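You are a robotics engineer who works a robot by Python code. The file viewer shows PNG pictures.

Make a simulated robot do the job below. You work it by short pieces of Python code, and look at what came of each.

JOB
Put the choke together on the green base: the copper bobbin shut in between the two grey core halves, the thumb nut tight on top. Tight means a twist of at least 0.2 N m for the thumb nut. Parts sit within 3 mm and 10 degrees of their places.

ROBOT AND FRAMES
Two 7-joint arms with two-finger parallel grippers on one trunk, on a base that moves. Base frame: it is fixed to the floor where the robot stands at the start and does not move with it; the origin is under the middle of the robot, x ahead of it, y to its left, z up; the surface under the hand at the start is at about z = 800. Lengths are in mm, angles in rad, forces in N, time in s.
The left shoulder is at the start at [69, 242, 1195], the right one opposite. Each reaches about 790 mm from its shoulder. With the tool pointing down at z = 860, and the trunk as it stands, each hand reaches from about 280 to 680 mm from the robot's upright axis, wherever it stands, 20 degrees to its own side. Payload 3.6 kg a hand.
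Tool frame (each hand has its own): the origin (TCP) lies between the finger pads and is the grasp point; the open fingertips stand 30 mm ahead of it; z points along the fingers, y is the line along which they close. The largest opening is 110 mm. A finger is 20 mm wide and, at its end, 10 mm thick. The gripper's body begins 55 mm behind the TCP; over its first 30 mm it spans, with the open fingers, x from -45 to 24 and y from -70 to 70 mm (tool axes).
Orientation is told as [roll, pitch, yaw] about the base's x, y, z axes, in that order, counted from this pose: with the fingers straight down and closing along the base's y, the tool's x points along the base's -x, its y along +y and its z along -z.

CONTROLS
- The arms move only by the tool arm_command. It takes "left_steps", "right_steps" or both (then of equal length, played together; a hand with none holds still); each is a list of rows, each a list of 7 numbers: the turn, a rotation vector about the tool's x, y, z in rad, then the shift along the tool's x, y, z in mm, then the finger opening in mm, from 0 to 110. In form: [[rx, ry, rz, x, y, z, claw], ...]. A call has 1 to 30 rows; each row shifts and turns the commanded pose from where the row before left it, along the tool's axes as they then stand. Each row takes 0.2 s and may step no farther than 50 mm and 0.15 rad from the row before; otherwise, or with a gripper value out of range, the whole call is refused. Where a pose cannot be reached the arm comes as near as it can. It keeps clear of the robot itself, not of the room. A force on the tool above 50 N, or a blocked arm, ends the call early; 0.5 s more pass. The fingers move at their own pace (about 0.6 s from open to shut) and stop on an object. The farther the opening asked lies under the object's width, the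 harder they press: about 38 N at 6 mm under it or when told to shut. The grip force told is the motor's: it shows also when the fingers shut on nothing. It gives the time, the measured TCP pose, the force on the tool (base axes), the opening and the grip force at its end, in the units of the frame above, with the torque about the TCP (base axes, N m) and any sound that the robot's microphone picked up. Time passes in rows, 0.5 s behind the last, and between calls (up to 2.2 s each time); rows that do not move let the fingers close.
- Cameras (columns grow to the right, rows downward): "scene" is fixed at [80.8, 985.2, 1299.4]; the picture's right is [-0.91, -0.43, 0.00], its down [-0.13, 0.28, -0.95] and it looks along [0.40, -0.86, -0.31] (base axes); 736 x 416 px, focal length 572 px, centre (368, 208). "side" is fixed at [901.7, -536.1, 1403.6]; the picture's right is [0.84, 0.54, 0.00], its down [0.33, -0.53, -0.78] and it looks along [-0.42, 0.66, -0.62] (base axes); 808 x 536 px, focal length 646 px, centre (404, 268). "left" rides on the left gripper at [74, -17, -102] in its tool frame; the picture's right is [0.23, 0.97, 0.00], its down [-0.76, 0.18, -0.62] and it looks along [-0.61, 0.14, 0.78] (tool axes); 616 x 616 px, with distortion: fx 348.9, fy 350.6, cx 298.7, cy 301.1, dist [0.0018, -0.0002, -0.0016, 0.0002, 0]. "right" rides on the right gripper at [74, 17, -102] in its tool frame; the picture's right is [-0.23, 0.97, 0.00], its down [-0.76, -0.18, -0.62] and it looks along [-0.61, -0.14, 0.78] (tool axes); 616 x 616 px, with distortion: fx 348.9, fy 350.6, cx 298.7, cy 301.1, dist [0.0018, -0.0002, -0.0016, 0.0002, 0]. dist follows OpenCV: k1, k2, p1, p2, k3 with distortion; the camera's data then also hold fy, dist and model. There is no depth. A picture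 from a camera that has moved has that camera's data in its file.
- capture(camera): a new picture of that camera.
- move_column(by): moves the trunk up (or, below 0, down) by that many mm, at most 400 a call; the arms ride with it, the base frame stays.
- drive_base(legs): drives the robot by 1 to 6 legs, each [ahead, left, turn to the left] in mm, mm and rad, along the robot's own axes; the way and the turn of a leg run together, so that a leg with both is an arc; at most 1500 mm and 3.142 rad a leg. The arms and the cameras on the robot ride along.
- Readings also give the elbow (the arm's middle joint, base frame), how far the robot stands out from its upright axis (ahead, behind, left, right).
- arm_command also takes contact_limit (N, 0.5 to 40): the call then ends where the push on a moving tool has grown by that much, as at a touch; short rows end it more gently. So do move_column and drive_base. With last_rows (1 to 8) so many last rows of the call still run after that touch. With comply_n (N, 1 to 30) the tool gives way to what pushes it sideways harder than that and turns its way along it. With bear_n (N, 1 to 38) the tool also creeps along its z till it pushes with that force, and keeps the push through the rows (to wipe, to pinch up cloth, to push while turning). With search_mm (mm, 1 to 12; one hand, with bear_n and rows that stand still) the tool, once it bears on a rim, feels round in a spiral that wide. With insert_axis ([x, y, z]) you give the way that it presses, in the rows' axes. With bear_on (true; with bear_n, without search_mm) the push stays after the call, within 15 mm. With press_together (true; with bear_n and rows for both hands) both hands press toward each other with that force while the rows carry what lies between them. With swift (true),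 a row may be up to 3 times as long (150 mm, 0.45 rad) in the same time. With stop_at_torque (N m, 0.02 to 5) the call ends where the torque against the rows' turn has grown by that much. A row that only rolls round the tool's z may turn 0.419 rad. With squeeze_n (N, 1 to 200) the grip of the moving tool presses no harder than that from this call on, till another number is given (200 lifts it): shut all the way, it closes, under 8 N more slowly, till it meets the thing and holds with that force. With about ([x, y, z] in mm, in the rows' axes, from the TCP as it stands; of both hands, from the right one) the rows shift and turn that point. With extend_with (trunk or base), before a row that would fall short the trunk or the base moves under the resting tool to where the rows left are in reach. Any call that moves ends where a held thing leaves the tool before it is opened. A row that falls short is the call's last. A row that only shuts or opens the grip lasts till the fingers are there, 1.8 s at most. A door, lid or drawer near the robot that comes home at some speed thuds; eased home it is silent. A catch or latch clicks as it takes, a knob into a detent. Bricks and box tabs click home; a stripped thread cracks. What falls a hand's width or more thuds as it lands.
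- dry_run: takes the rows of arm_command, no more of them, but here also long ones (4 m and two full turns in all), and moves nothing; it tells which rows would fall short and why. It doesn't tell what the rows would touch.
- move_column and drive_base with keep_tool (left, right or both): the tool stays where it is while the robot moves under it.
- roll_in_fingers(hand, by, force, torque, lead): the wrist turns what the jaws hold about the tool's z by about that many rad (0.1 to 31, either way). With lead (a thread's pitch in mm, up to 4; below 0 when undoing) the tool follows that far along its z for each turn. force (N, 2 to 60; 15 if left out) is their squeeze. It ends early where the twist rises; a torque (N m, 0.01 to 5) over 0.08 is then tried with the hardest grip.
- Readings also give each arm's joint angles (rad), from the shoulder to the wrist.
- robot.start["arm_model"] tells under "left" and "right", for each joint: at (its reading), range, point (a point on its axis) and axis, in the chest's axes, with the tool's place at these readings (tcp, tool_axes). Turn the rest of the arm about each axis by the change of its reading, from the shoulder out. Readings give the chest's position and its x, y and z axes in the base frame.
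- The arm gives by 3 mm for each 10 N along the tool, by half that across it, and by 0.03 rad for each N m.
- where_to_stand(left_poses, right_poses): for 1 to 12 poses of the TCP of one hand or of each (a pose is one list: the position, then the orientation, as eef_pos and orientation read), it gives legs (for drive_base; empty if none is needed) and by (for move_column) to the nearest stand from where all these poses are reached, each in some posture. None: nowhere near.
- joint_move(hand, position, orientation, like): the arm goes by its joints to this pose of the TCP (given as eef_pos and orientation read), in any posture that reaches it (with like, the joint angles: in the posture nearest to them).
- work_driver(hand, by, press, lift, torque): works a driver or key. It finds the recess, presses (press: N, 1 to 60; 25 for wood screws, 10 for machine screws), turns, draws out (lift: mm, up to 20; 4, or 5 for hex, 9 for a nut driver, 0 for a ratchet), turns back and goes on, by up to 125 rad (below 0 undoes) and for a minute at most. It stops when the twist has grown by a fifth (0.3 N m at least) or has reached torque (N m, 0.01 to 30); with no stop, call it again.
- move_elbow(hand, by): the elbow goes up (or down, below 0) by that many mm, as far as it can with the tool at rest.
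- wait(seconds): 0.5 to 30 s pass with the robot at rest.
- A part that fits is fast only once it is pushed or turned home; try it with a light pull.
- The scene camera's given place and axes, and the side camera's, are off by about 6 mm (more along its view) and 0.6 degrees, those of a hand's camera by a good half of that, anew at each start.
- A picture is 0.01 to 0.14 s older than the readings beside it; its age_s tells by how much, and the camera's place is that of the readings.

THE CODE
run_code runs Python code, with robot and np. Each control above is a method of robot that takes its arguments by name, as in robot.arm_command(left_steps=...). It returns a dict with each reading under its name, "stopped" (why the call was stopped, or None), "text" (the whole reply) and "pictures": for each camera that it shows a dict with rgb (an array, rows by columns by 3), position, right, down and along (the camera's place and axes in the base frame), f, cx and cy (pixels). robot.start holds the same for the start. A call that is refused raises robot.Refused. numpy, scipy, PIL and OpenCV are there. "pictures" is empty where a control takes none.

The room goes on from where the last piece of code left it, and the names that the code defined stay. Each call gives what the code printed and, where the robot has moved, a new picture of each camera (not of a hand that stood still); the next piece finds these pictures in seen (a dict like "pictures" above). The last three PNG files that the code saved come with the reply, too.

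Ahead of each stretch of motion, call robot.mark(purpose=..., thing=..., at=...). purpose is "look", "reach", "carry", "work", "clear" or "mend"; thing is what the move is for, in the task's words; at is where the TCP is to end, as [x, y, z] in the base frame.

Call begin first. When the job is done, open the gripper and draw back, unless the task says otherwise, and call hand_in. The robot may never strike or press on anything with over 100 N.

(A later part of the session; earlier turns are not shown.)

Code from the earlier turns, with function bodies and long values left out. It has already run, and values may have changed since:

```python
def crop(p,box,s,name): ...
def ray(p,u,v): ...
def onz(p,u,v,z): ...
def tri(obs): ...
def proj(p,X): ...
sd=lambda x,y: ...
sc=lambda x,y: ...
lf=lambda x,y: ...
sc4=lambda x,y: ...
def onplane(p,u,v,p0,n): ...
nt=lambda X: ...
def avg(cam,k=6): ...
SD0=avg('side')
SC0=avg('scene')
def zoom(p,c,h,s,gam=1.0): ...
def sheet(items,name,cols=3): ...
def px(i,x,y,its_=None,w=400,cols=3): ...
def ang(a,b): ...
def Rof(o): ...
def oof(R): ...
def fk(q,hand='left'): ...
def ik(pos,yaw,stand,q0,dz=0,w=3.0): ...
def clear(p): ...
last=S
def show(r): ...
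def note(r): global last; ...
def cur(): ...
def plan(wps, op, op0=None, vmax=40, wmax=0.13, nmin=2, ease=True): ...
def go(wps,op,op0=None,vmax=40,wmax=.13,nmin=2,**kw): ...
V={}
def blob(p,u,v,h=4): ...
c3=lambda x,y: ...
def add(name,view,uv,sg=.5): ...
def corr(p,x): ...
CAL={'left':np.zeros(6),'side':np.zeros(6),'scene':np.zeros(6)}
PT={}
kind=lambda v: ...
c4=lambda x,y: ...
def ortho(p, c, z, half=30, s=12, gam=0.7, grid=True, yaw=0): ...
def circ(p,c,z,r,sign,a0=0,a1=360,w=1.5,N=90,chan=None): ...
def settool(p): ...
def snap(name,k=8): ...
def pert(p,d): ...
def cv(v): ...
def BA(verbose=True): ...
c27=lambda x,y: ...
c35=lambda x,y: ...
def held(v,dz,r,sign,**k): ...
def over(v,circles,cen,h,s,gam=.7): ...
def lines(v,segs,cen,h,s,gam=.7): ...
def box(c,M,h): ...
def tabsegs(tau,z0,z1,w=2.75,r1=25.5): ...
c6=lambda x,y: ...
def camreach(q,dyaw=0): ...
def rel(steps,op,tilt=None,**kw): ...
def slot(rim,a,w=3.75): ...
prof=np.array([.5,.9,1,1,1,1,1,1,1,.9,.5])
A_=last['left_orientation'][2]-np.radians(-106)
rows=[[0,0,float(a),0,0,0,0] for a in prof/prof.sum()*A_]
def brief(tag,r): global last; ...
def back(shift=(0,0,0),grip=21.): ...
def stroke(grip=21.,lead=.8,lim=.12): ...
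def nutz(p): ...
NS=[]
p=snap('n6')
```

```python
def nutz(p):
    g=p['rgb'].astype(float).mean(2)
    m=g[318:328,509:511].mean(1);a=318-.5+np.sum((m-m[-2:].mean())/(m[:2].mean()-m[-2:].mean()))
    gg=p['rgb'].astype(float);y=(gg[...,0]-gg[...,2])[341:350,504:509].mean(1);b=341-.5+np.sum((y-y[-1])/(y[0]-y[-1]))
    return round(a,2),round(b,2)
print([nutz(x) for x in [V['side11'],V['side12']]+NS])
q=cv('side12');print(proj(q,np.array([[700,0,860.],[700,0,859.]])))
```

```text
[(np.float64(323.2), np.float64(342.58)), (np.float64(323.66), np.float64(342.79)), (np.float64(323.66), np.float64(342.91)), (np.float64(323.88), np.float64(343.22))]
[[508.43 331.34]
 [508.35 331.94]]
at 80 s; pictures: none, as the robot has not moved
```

```python
for k in range(6):
    back()
    if last['stopped'] or not 23<last['left_opening']<26 or last['left_force'][2]>5: break
    stroke()
    NS.append(avg('side'));print('edge row',nutz(NS[-1]))
    if last['stopped'] or last['left_ft_torque'][2]>.11:break
p=snap('n7')
sheet([zoom(NS[-1],(507,340),24,10,.7)[0],zoom(p,(292,250),60,4,.7)[0],zoom(avg('scene'),(296,245),16,15,.7)[0]],'c.png',3)
```

```text
back 84.2 [699.2, -0.4, 879.6] [0.007, -0.004, 1.393] F [-1.9, 0.9, -0.3] T [-0.02, 0.0, -0.01] op 24.6 22.3 elb [506.5, 203.6, 1139.7] None []
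turn 86.8 [699.1, -0.9, 879.2] [-0.006, 0.004, -1.848] F [-0.3, -3.0, 0.1] T [0.0, -0.03, -0.01] op 24.6 21.9 elb [500.6, 203.9, 1123.7] None []
edge row (np.float64(324.23), np.float64(343.41))
back 90.2 [699.8, 0.5, 879.0] [0.012, -0.002, 1.399] F [-1.7, 0.6, 1.0] T [-0.06, -0.03, 0.01] op 23.8 18.2 elb [508.6, 204.4, 1141.9] None []
turn 92.8 [699.0, -1.7, 878.6] [-0.007, -0.005, -1.857] F [-1.1, -3.4, 0.2] T [-0.06, 0.0, 0.03] op 23.8 18.3 elb [499.9, 202.1, 1122.3] None []
edge row (np.float64(324.29), np.float64(343.49))
back 96.6 [698.8, 1.6, 878.8] [0.009, -0.005, 1.405] F [-1.6, 0.3, 2.1] T [0.03, -0.07, -0.01] op 23.8 18.4 elb [503.9, 204.3, 1141.6] None []
turn 99.2 [698.7, 0.4, 878.3] [-0.006, 0.002, -1.853] F [-0.8, 1.3, 1.2] T [-0.03, 0.04, 0.04] op 23.8 18.2 elb [501.6, 203.2, 1122.5] None []
edge row (np.float64(324.6), np.float64(343.62))
back 102.4 [698.0, 0.0, 878.8] [0.009, -0.002, 1.402] F [0.8, 1.8, 0.4] T [0.01, -0.11, -0.03] op 24.7 22.2 elb [502.7, 202.5, 1138.6] None []
turn 105.0 [698.9, 1.2, 878.0] [-0.006, 0.004, -1.854] F [-1.7, -2.8, -0.1] T [-0.06, -0.03, 0.02] op 24.7 21.4 elb [500.0, 201.9, 1121.0] None []
edge row (np.float64(324.78), np.float64(343.91))
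back 108.4 [698.9, 0.9, 879.4] [0.009, -0.002, 1.393] F [-1.0, 0.3, 1.3] T [0.03, 0.0, -0.06] op 24.6 21.3 elb [508.8, 203.2, 1143.4] None []
turn 110.8 [699.7, -0.2, 880.0] [-0.01, 0.006, -1.094] F [-1.9, 2.3, 1.4] T [-0.01, -0.03, -0.03] op 24.1 19.4 elb [502.0, 202.0, 1127.0] stopped in row 10 (left hand): the torque grew by the amount asked; the commanded pose is now the measured one []
edge row (np.float64(324.86), np.float64(344.23))
n7 tcp by cam [698.88   1.07 879.17] [-0.0097, 0.0064, -1.092]
at 111 s; pictures: scene, left, side, c.png
```

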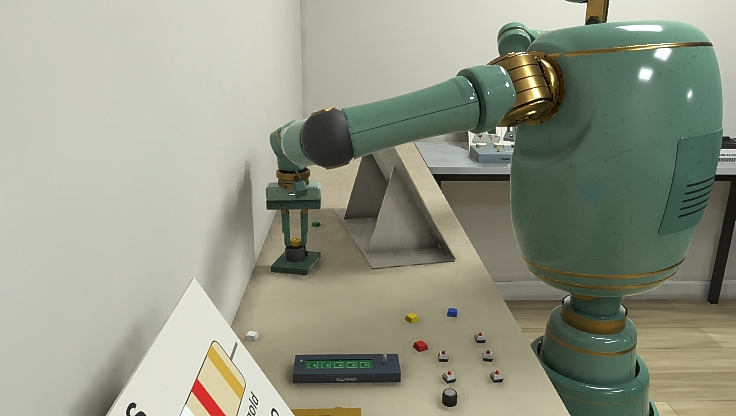

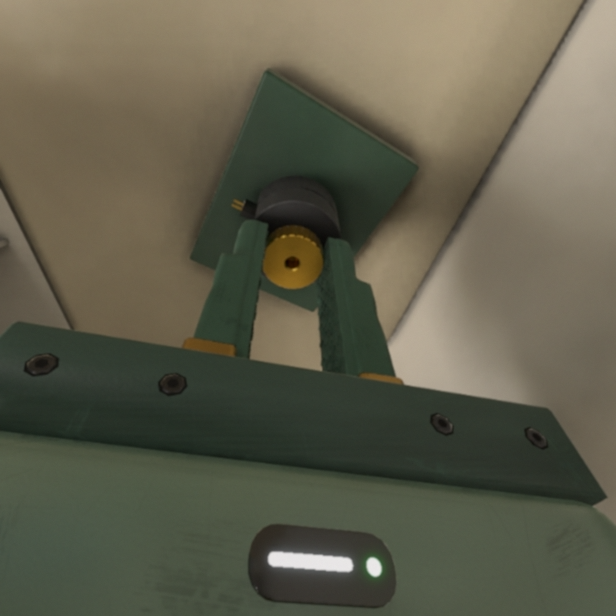

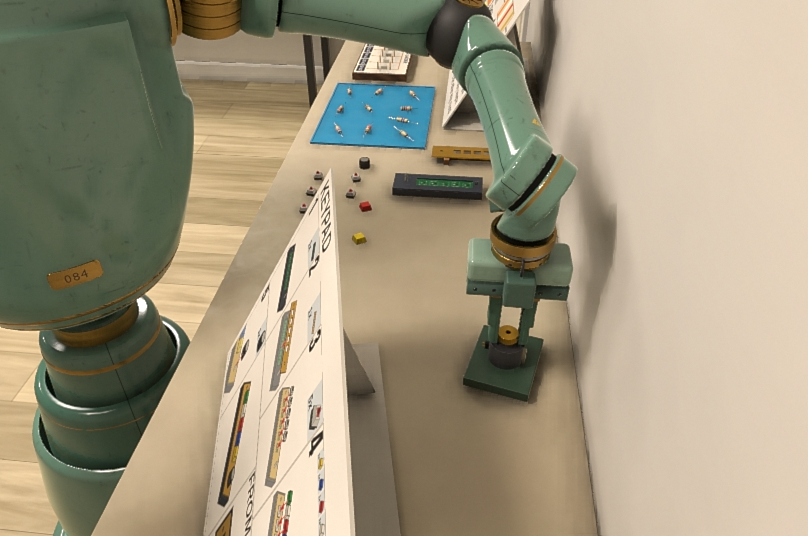

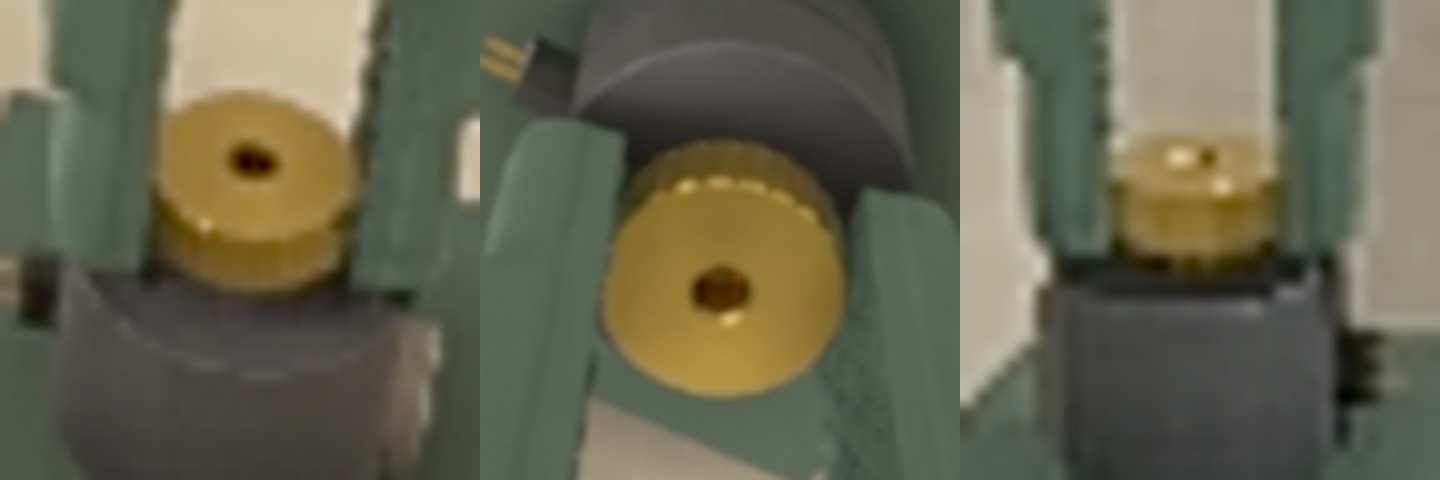

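```python
rows=[[0,0,0,0,0,0,0]]+[[0,0,.025,0,0,0,0]]*28
r=robot.arm_command(left_steps=rows,stop_at_torque=.32);brief('tight',r);print(r['text'])
p=snap('n8');NS.append(avg('side'));print(nutz(NS[-1]))
sheet([zoom(NS[-1],(507,340),24,10,.7)[0],zoom(p,(292,250),60,4,.7)[0],zoom(avg('scene'),(296,245),16,15,.7)[0]],'c.png',3)
```

```text
tight 118.6 [699.8, 1.2, 878.2] [-0.007, 0.003, -1.786] F [-2.7, 3.7, -0.6] T [-0.05, -0.14, 0.05] op 23.8 37.1 elb [502.4, 203.9, 1124.8] None []
t: 118.6
left_eef_pos: [699.8, 1.2, 878.2]
left_orientation: [-0.007, 0.003, -1.786]
left_force: [-2.7, 3.7, -0.6]
left_ft_torque: [-0.05, -0.14, 0.05]
left_opening: 23.8
left_finger_force: 37.1
left_joint angles: [1.117, 1.169, -1.201, 1.637, 1.855, -1.696, -0.375]
left_elbow: [502.4, 203.9, 1124.8]
right_eef_pos: [367.3, -492.1, 1074.8]
right_orientation: [0.002, 0.002, -0.448]
right_force: [0.1, -0.3, -0.8]
right_ft_torque: [0.01, -0.02, -0.02]
right_opening: 109.5
right_finger_force: 0.1
right_joint angles: [1.944, 0.798, -1.59, 2.201, -1.981, 1.944, -2.37]
right_elbow: [177.8, -711.1, 1252.2]
left joints allow a turn about the tool's z of: [2.618, -3.316]
trunk travel left (down, up): [-312.0, 452.0]
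robot x, y, heading: [98.8, -182.9, -0.448]
stands out: [524.0, 305.0, 586.0, 506.0]
chest position: [145.1, -200.2, 1199.2]
chest axes: [[0.8925, -0.4299, -0.1368], [0.4339, 0.901, -0.0003], [0.1233, -0.059, 0.9906]]
n8 tcp by cam [700.85  -0.76 880.17] [-0.0085, 0.0012, -1.7825]
(np.float64(325.09), np.float64(344.12))
at 119 s; pictures: scene, left, side, c.png
```

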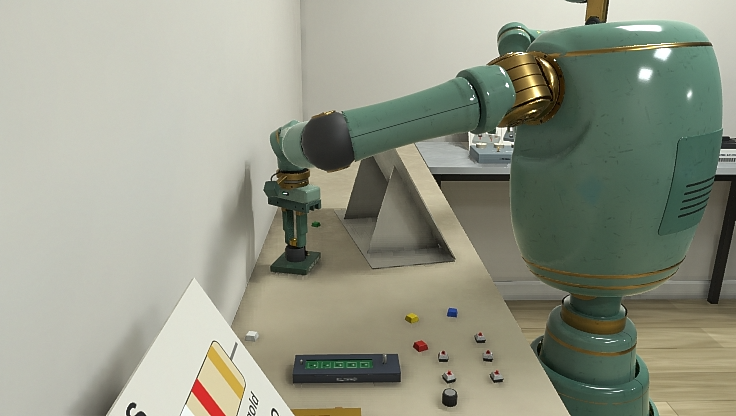

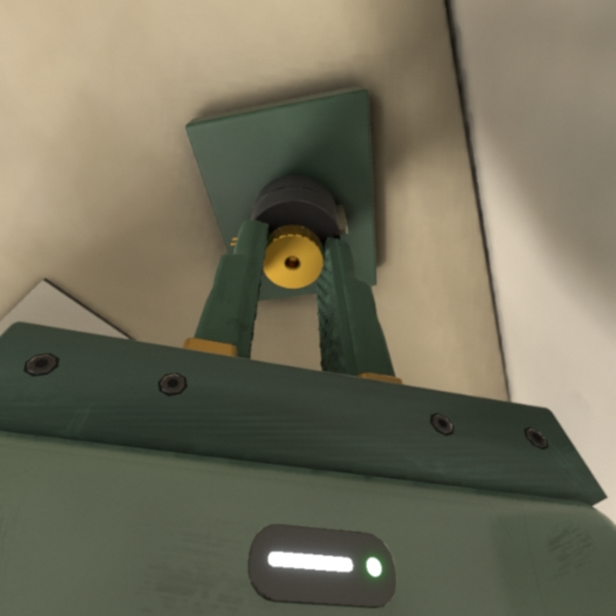

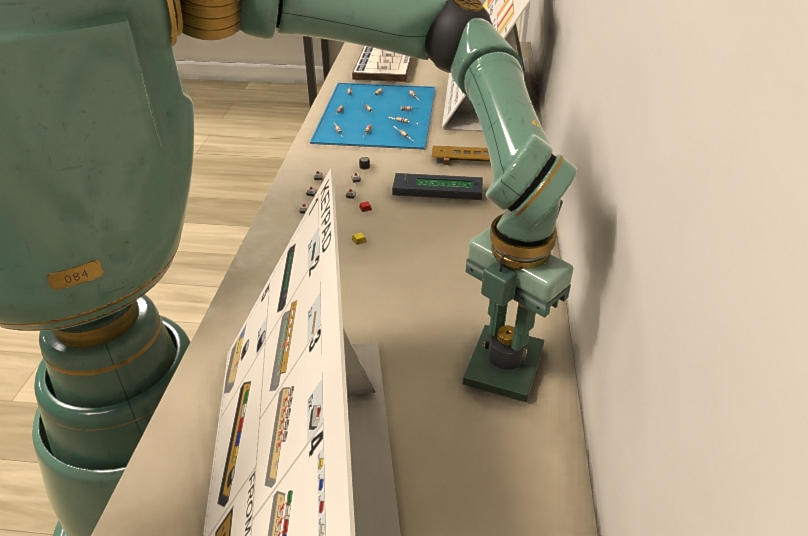

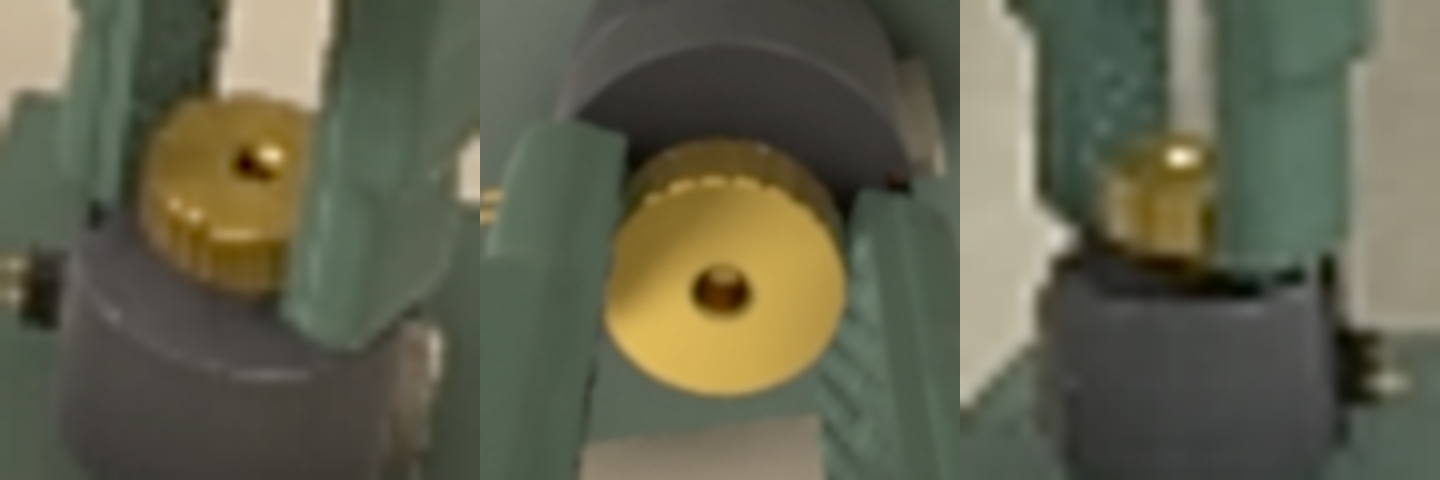

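```python
q=cv('n8');print(proj(q,np.array([PT[k] for k in('c1','c2','c3')])))
a,b_,c_=[onz(q,u,v,814.6) for u,v in[(185.5,125.5),(368.5,89.5),(377,284)]];print(a,b_,c_,ang(a,b_),ang(c_,b_))
V['side13']=NS[-2];V['side14']=NS[-1];V['scene14']=avg('scene')
for z in(857,858,859):
    print(z,circ(cv('side13'),PT['stop'],z,2.7,1),circ(cv('n7'),PT['stop'],z,12.5,-1,a0=-150,a1=30,chan=[1,0,-1],w=2.5))
d=np.abs(NS[-1]['rgb'].astype(int)-V['side12']['rgb']);dd=dict(rgb=np.clip(d*5,0,255).astype(np.uint8))
sheet([zoom(V['side9'],(505,360),50,5,.7)[0],zoom(NS[-1],(505,360),50,5,.7)[0],zoom(dd,(505,360),50,5,1)[0]],'c.png',3)
```

```text
[[183.31 127.05]
 [362.7   85.73]
 [377.36 281.13]]
[651.98  39.98 814.6 ] [730.13  55.61 814.6 ] [749.77 -41.67 814.6 ] (11.3, 79.7) (101.4, 99.3)
857 (array([698.73,   1.91, 857.  ]), 2.99, 0.11, 90) (array([699.22,  -0.12, 857.  ]), 12.6, 0.01, 90)
858 (array([699.05,   0.97, 858.  ]), 2.98, 0.12, 90) (array([698.83,   0.35, 858.  ]), 12.48, 0.01, 90)
859 (array([699.41,  -0.02, 859.  ]), 2.98, 0.15, 90) (array([698.44,   0.86, 859.  ]), 12.39, 0.01, 90)
at 119 s; pictures: c.png
```

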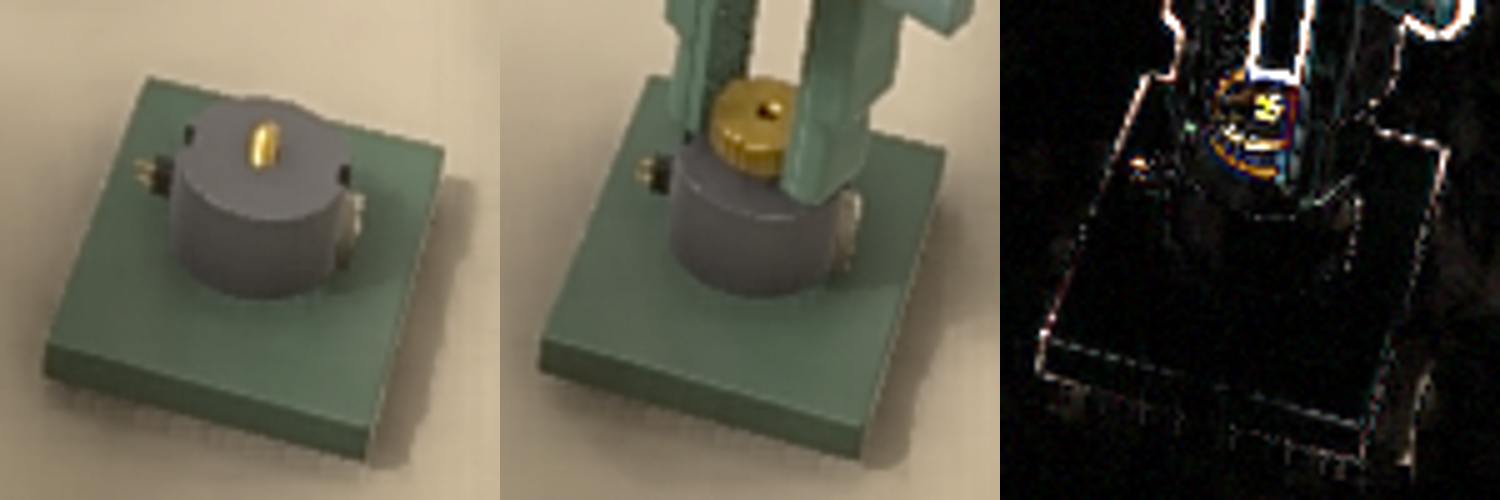

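```python
def stroke2(grip=20.,lim=.16,bear=7,step=.2):
    A=last['left_orientation'][2]-np.radians(-106);N=int(np.ceil(A/step))+1;pr=np.ones(N);pr[0]=pr[-1]=.5
    brief('turn',robot.arm_command(left_steps=[[0,0,float(a),0,0,0,grip] for a in pr/pr.sum()*A],stop_at_torque=lim,bear_n=bear))
back(shift=(-.35,.55,-1.2),grip=20.)
if not last['stopped'] and 23<last['left_opening']<26 and last['left_force'][2]<5:
    stroke2()
p=snap('n9');NS.append(avg('side'));print(nutz(NS[-1]))
d=np.abs(NS[-1]['rgb'].astype(int)-NS[-2]['rgb']);dd=dict(rgb=np.clip(d*5,0,255).astype(np.uint8))
sheet([zoom(NS[-1],(507,340),24,10,.7)[0],zoom(avg('scene'),(296,245),16,15,.7)[0],zoom(dd,(505,360),48,5,1)[0]],'c.png',3)
```

```text
back 122.1 [699.6, 1.0, 877.7] [0.01, 0.002, 1.398] F [1.3, -0.8, 0.8] T [-0.01, 0.06, -0.02] op 24.0 16.8 elb [505.5, 202.8, 1139.5] None []
turn 123.0 [698.9, 1.2, 877.0] [0.009, 0.002, 1.371] F [-0.1, 0.6, 1.3] T [-0.02, -0.07, -0.14] op 24.0 22.8 elb [505.5, 202.8, 1139.5] stopped in row 2 (left hand): the torque grew by the amount asked; the commanded pose is now the measured one []
n9 tcp by cam [699.98   1.85 877.86] [0.0095, 0.0028, 1.373]
(np.float64(324.72), np.float64(343.94))
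at 123 s; pictures: scene, left, side, c.png
```

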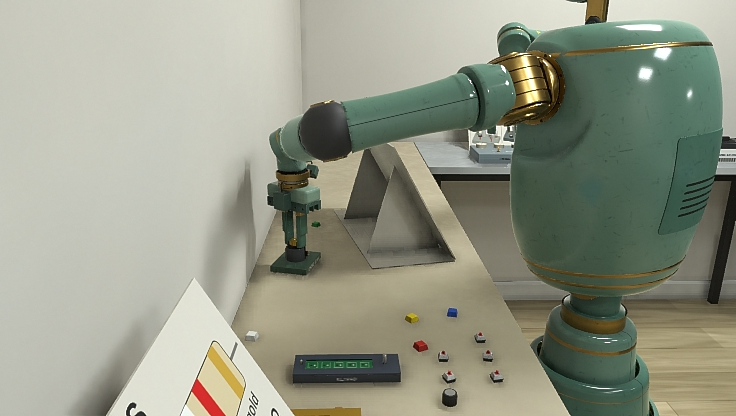

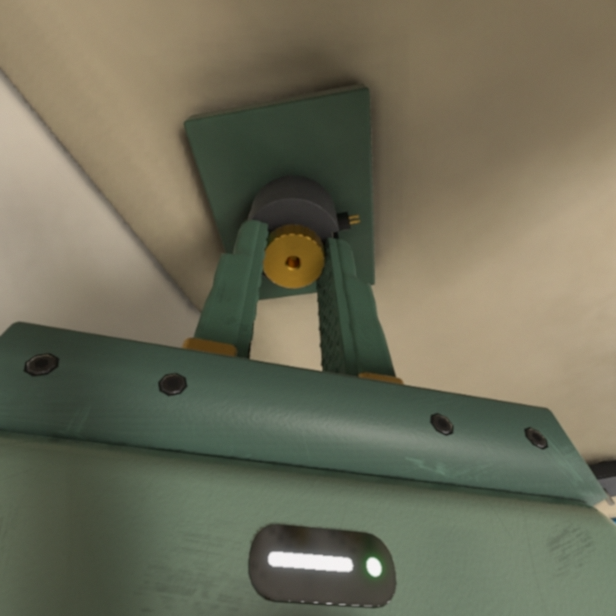

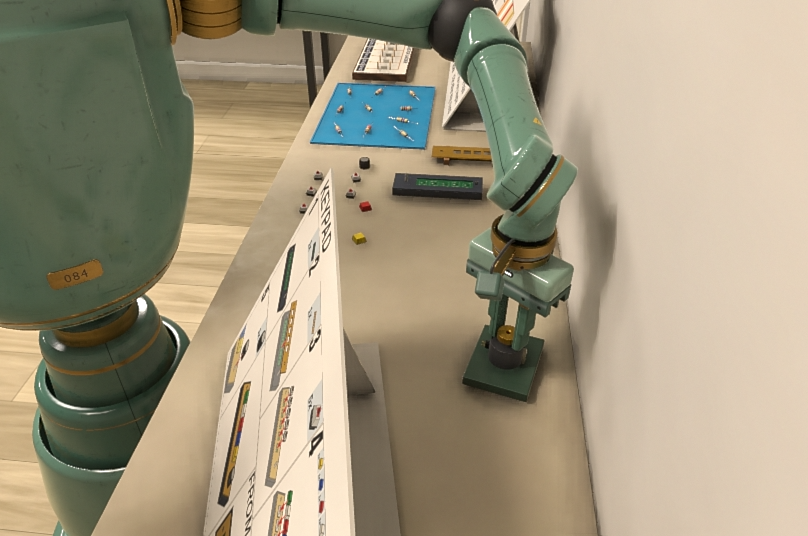

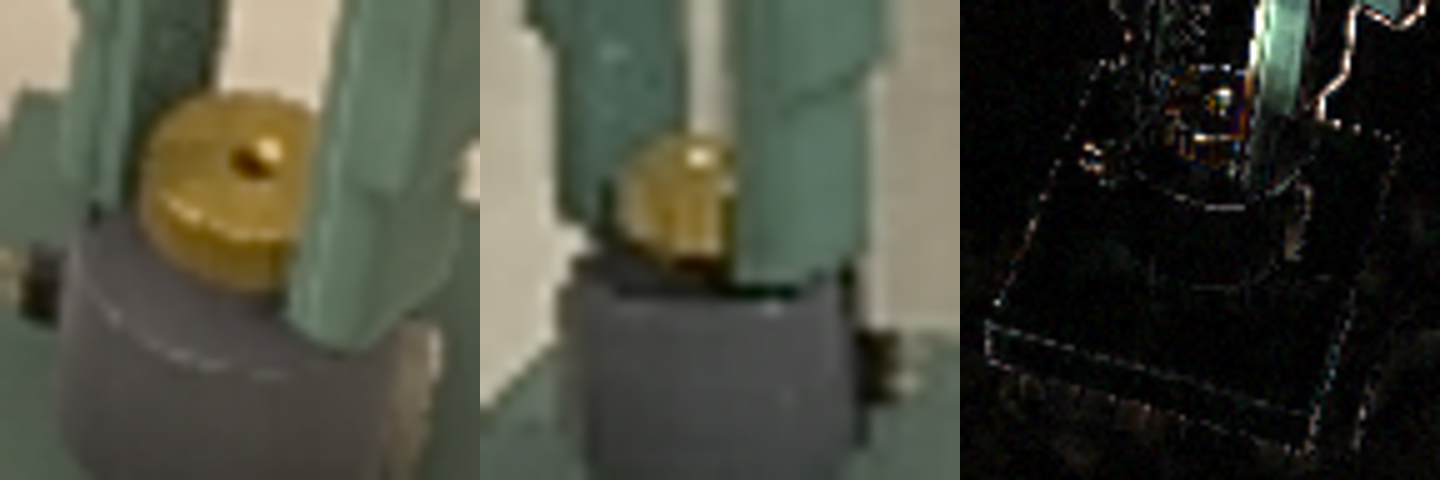

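```python
r=robot.arm_command(left_steps=[[0,0,0,0,0,0,0]]*4,bear_n=12);brief('press',r);print(r.get('left_mean force'))
T0=r['left_ft_torque'][2]
r=robot.arm_command(left_steps=[[0,0,.04,0,0,0,0]]*30,bear_n=12,stop_at_torque=float(np.clip(.35-T0,.25,.5)));brief('tight',r);print(r['text'])
p=snap('n10');NS.append(avg('side'));print(nutz(NS[-1]))
d=np.abs(NS[-1]['rgb'].astype(int)-NS[-2]['rgb']);dd=dict(rgb=np.clip(d*5,0,255).astype(np.uint8))
sheet([zoom(NS[-1],(507,340),24,10,.7)[0],zoom(avg('scene'),(296,245),16,15,.7)[0],zoom(dd,(505,360),48,5,1)[0]]+[zoom(V[k],(292,255),40,6,.7)[0] for k in('n9','n10')],'c.png',3)
```

```text
press 124.5 [698.8, 1.2, 876.9] [0.004, 0.004, 1.381] F [-0.1, 2.8, 11.1] T [0.09, 0.01, -0.11] op 23.7 36.5 elb [505.5, 202.8, 1139.5] None []
[0.34, 2.8, 12.24]
tight 131.5 [699.0, -0.8, 875.4] [0.0, 0.005, 0.694] F [-2.8, -0.5, 1.5] T [0.0, 0.04, -0.08] op 23.9 38.0 elb [502.7, 200.6, 1136.6] stopped in row 19 (left hand): the torque grew by the amount asked; the commanded pose is now the measured one []
t: 131.5
left_eef_pos: [699.0, -0.8, 875.4]
left_orientation: [0.0, 0.005, 0.694]
left_force: [-2.8, -0.5, 1.5]
left_ft_torque: [0.0, 0.04, -0.08]
left_opening: 23.9
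left_finger_force: 38.0
left_joint angles: [1.203, 1.182, -1.332, 1.632, 1.857, -1.616, 2.075]
left_elbow: [502.7, 200.6, 1136.6]
right_eef_pos: [366.9, -492.6, 1074.9]
right_orientation: [0.002, 0.001, -0.448]
right_force: [0.2, -0.1, -0.2]
right_ft_torque: [0.01, 0.07, -0.01]
right_opening: 109.5
right_finger_force: 0.0
right_joint angles: [1.943, 0.798, -1.592, 2.201, -1.983, 1.944, -2.37]
right_elbow: [176.3, -709.7, 1252.4]
left joints allow a turn about the tool's z of: [5.061, -0.873]
trunk travel left (down, up): [-313.0, 450.0]
robot x, y, heading: [98.8, -182.9, -0.448]
stands out: [524.0, 305.0, 585.0, 507.0]
chest position: [143.8, -200.8, 1199.9]
chest axes: [[0.8926, -0.43, -0.1359], [0.434, 0.9009, 0.0003], [0.1224, -0.0592, 0.9907]]
stopped in row 19 (left hand): the torque grew by the amount asked; the commanded pose is now the measured one
n10 tcp by cam [699.77   0.58 875.48] [0.0016, 0.0046, 0.6964]
(np.float64(320.5), np.float64(331.5))
at 131 s; pictures: scene, left, side, c.png
```

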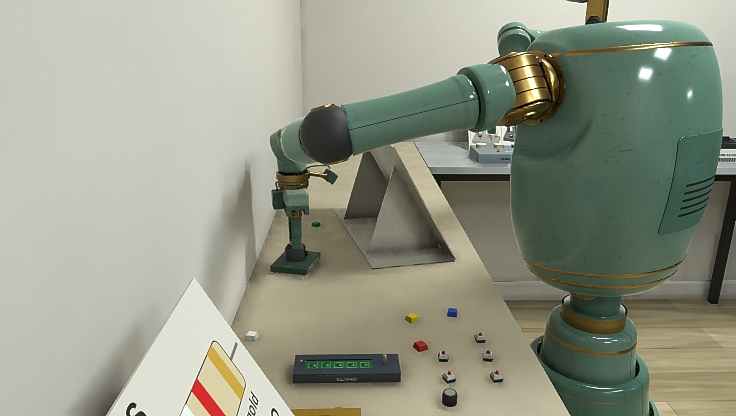

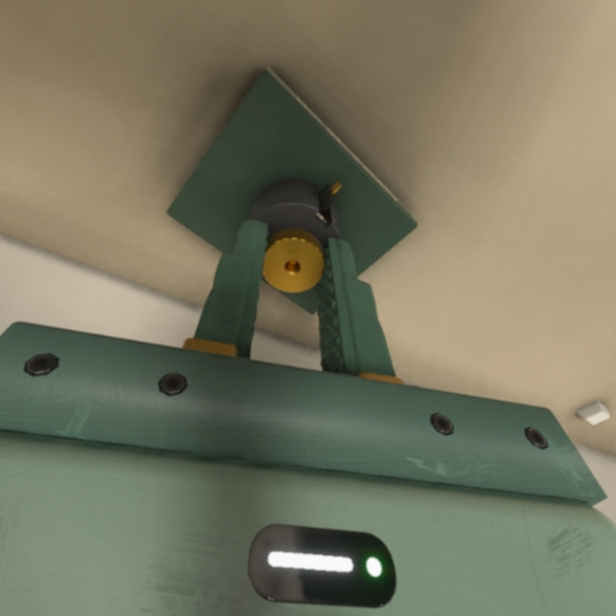

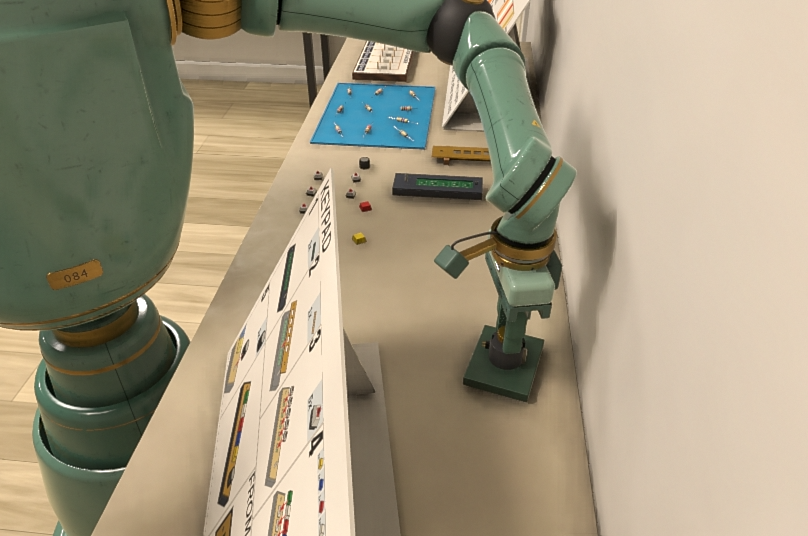

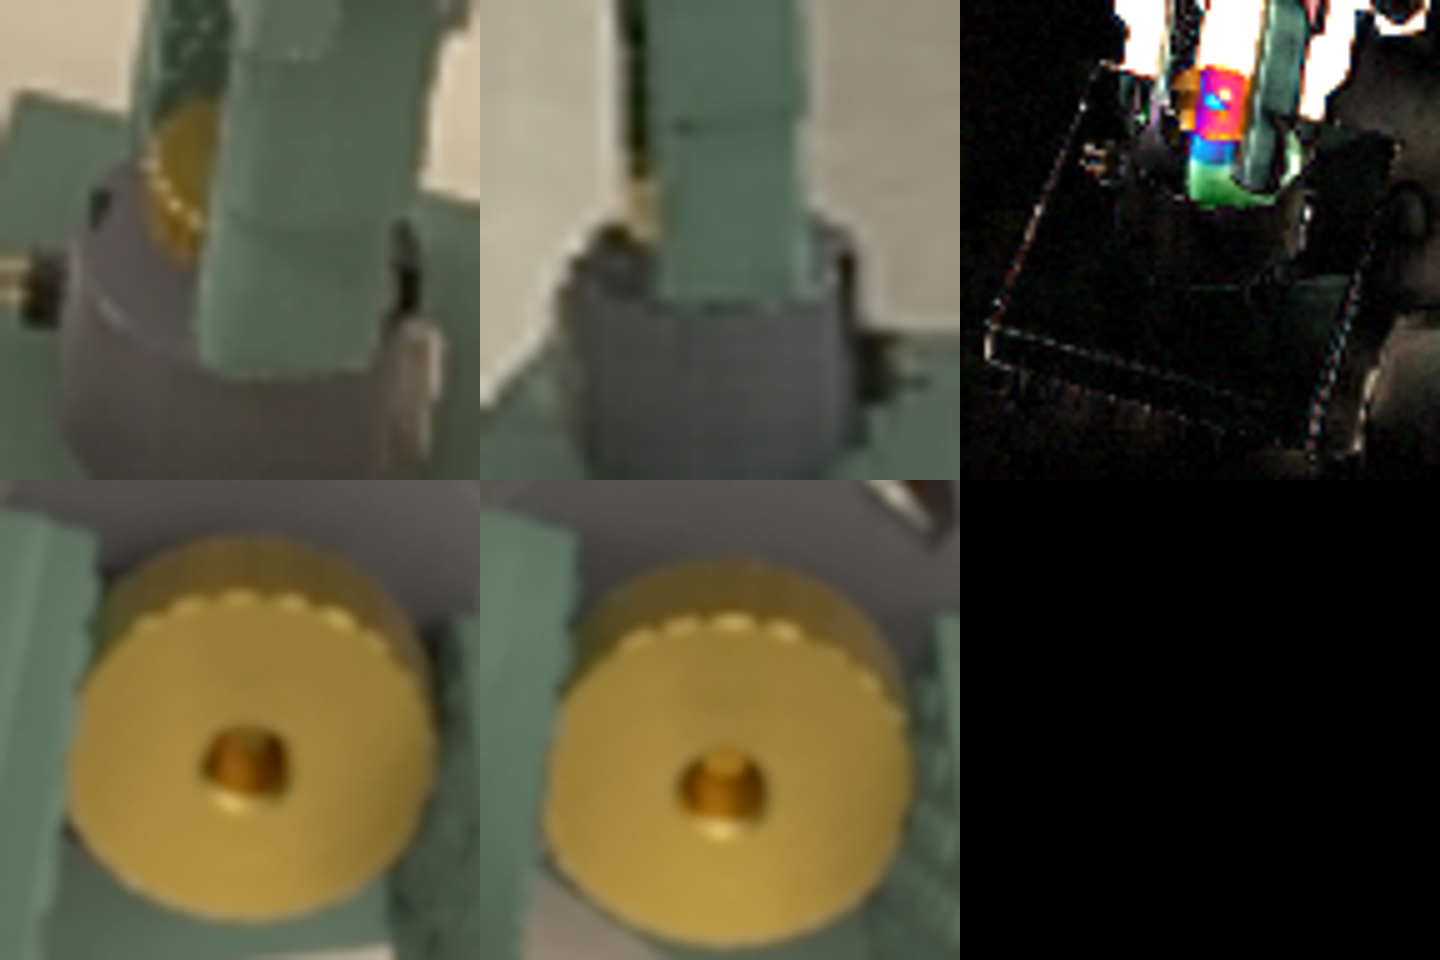

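```python
robot.mark(purpose='work',thing='thumb nut',at=[699.5,0,877.5])
brief('regrip',robot.arm_command(left_steps=[[0,0,0,0,0,0,31],[0,0,0,.3,.25,-2.7,31],[0,0,0,0,0,0,31],[0,0,0,0,0,0,0]]))
snap('n11')
for k in range(4):
    brief('step',robot.arm_command(left_steps=[[0,0,.012,0,0,1.2 if k==0 else 0,0],[0,0,.012,0,0,0,0]]))
    if last['left_ft_torque'][2]>.27 or last['stopped']:break
p=snap('n12');NS.append(avg('side'))
d=np.abs(NS[-1]['rgb'].astype(int)-NS[-2]['rgb']);dd=dict(rgb=np.clip(d*5,0,255).astype(np.uint8))
sheet([zoom(NS[-1],(507,340),24,10,.7)[0],zoom(avg('scene'),(296,245),16,15,.7)[0],zoom(dd,(505,360),48,5,1)[0]]+[zoom(V[k],(292,255),40,6,.7)[0] for k in('n10','n11','n12')],'c.png',3)
```

```text
regrip 132.9 [699.1, 1.3, 877.8] [0.0, 0.004, 0.702] F [0.1, 0.2, 0.4] T [0.16, 0.22, 0.0] op 23.9 38.1 elb [504.3, 204.7, 1134.1] None []
n11 tcp by cam [701.09   1.14 877.8 ] [0.0009, 0.0043, 0.7005]
step 133.5 [699.2, 1.3, 877.8] [0.0, 0.008, 0.682] F [-2.5, 1.1, 3.4] T [-0.01, 0.02, 0.14] op 23.9 37.9 elb [506.3, 202.2, 1132.9] None []
step 134.1 [699.1, 1.2, 877.7] [0.001, 0.006, 0.665] F [0.1, 1.2, 3.1] T [0.03, 0.02, 0.15] op 24.0 38.6 elb [506.3, 202.2, 1132.9] None []
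step 134.7 [699.1, 1.1, 877.7] [0.002, 0.005, 0.64] F [-1.4, 0.2, 2.2] T [0.03, 0.03, 0.21] op 23.9 38.0 elb [506.3, 202.2, 1132.9] None []
step 135.3 [699.1, 1.1, 877.7] [0.001, 0.003, 0.617] F [0.5, 0.1, 2.6] T [0.03, 0.04, 0.27] op 23.9 37.7 elb [504.9, 203.4, 1136.0] None []
n12 tcp by cam [700.75   0.24 876.72] [0.0013, 0.0027, 0.6179]
at 135 s; pictures: scene, left, side, c.png
```

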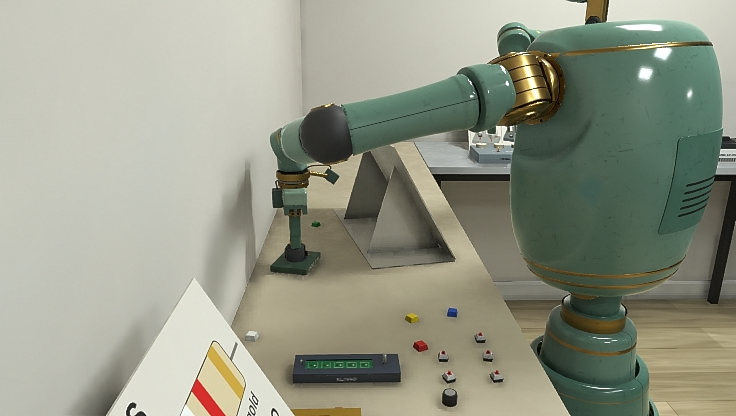

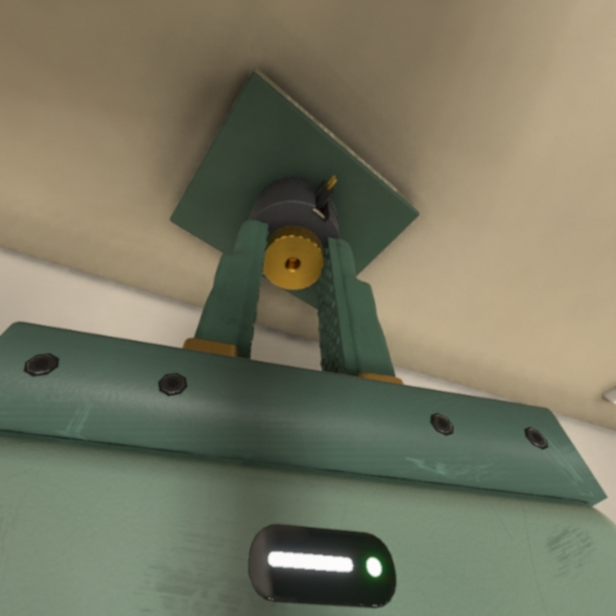

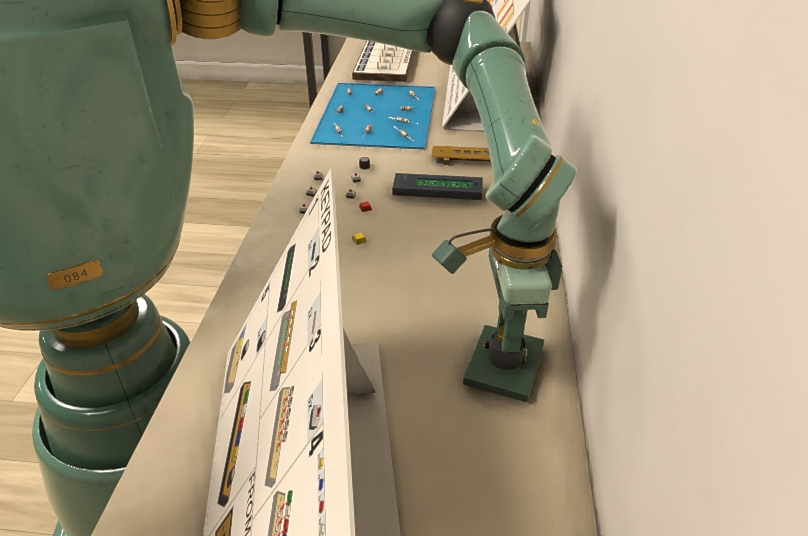

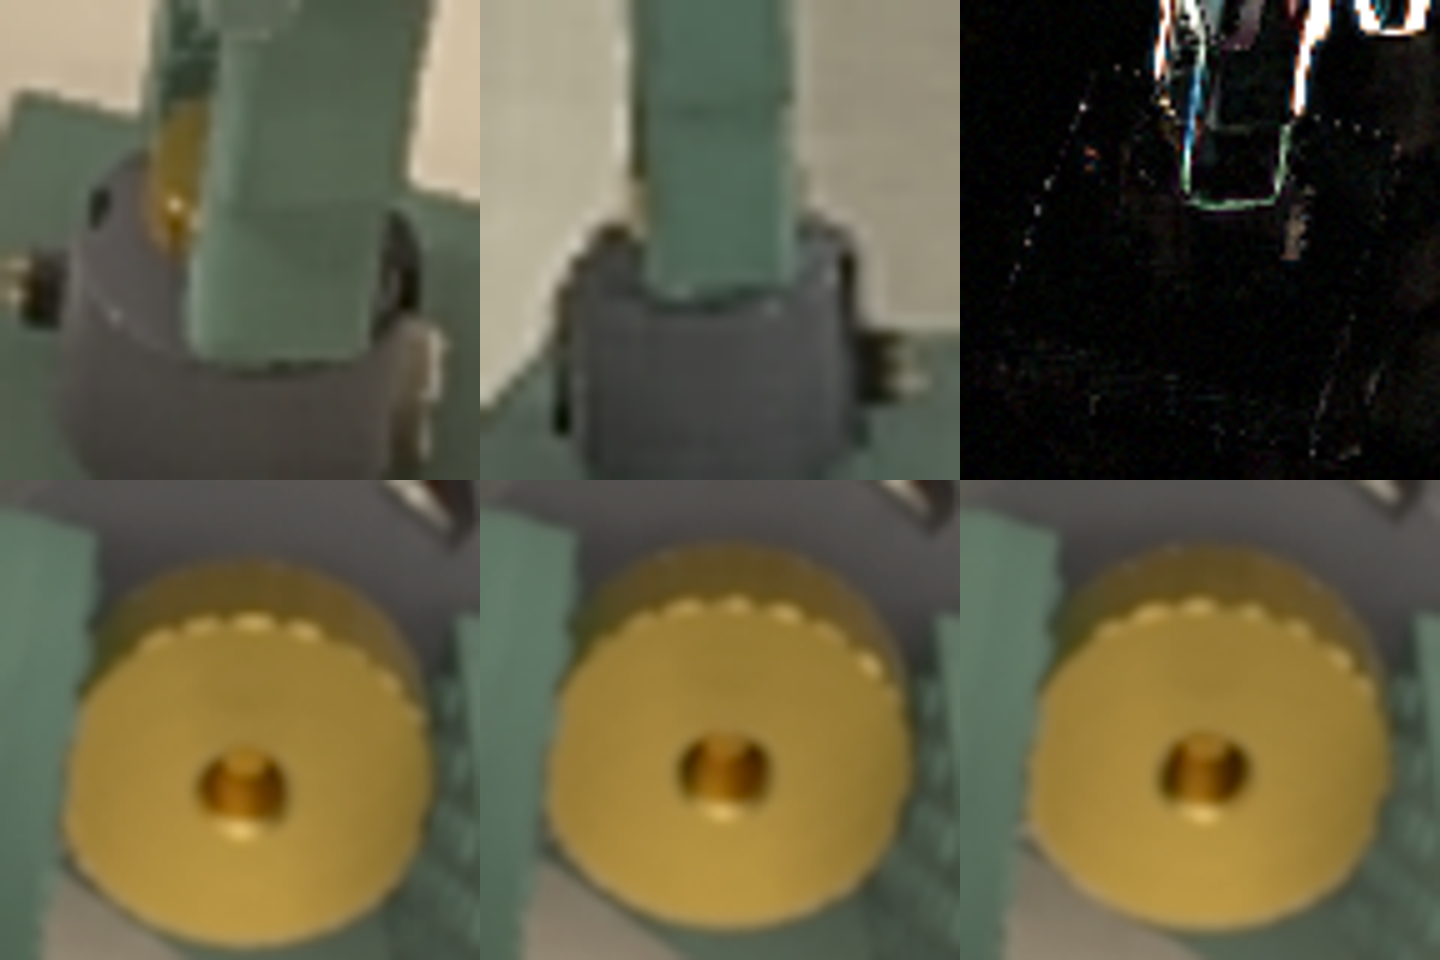

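```python
robot.mark(purpose='clear',thing='thumb nut',at=[635,35,965])
brief('open',robot.arm_command(left_steps=[[0,0,0,0,0,0,42]]))
p0=cur()[0]
rows=plan([[p0[0],p0[1],905,35],[635,35,965,25]],70,op0=42,vmax=26)
brief('away',robot.arm_command(left_steps=rows))
p=snap('end');V['side20']=avg('side',10);V['scene20']=avg('scene',10)
q=cv('side20');ct=circ(q,PT['stop'],843.8,21,-1,chan=[1,-.5,1]);print(ct)
c=np.r_[ct[0][:2],843.8];nz=PT['nut']
cs=[(c,21),(c,6.5),(c+[0,0,14],12.5)]
V['scene0']=SC0;V['side0']=SD0
c0=[(nz-[0,0,14],6.5),(nz,12.5)]
sheet([zoom(V['side20'],(506,347),30,8,.7)[0],zoom(V['scene20'],(296,250),20,12,.7)[0],zoom(p,proj(cv('end'),c)[0],60,4,.7)[0],over('side20',cs,(506,347),30,8),over('scene20',cs,(296,250),20,12),over('scene0',c0,(367,287),20,12)],'c.png',3)
```

```text
open 136.0 [699.5, 1.2, 875.9] [0.001, 0.003, 0.606] F [-0.2, 0.5, -0.1] T [-0.01, 0.04, 0.0] op 41.9 0.0 elb [499.3, 203.3, 1135.1] None []
away 137.9 [636.8, 34.9, 966.6] [0.0, 0.001, 0.432] F [1.2, 0.0, 1.1] T [0.0, -0.02, 0.01] op 68.9 0.2 elb [453.6, 259.4, 1180.6] None []
end tcp by cam [636.41  35.58 967.41] [-0.0022, -0.0006, 0.4328]
(array([699.73,  -1.  , 843.8 ]), 20.57, 0.74, 57)
at 138 s; pictures: scene, left, side, c.png
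```

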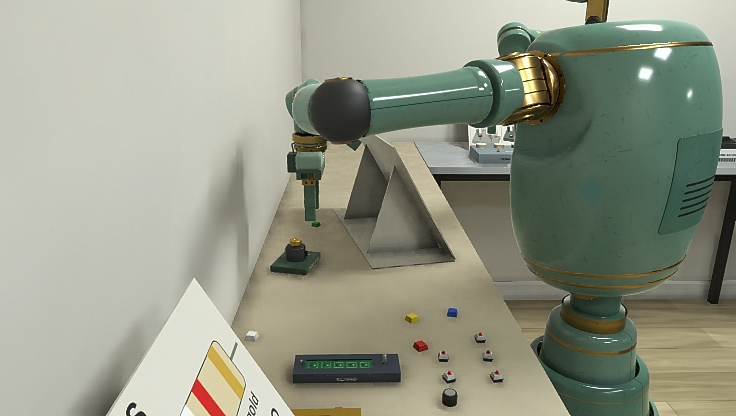

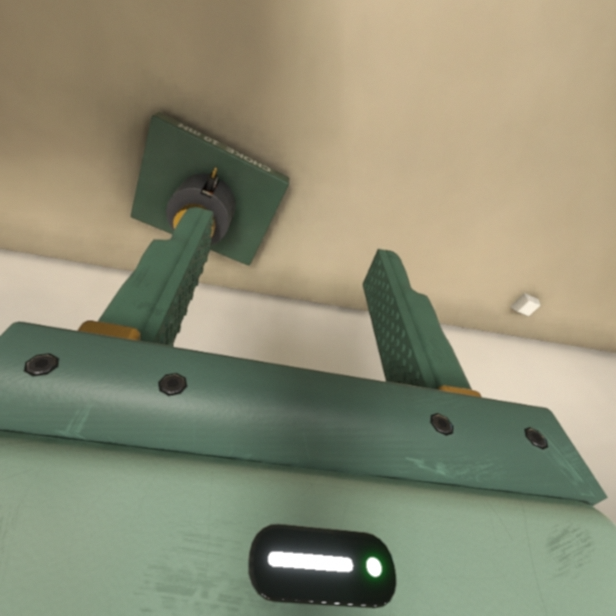

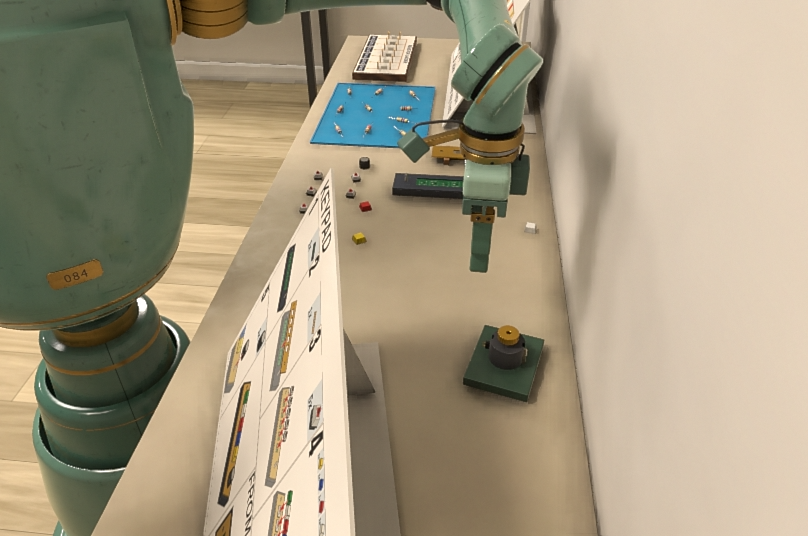

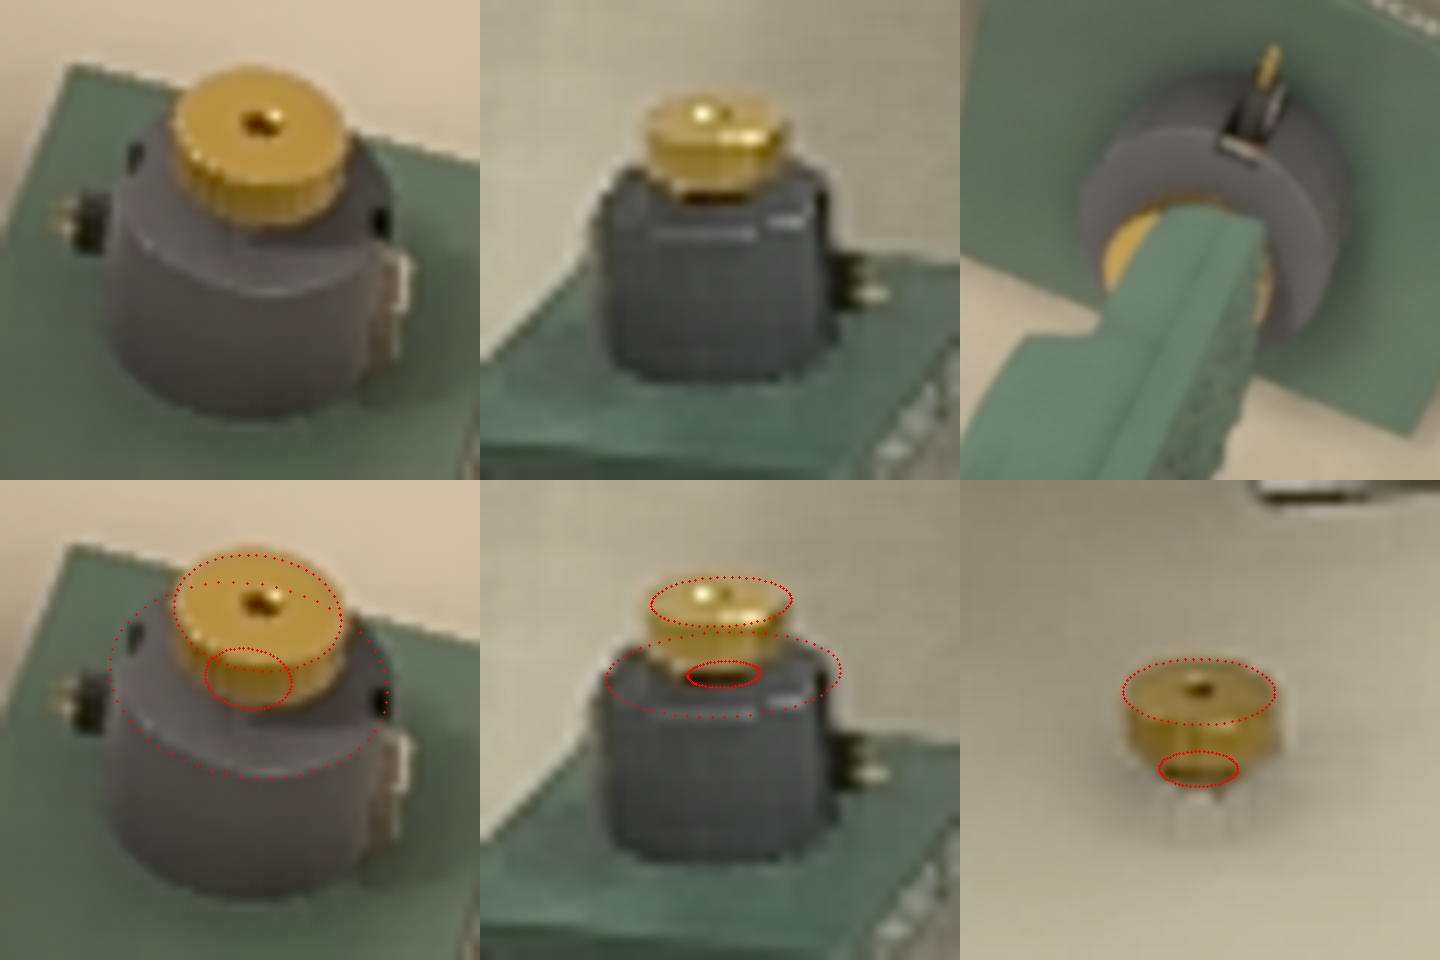

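Request:
hand_in()

```text
Handed in.
```

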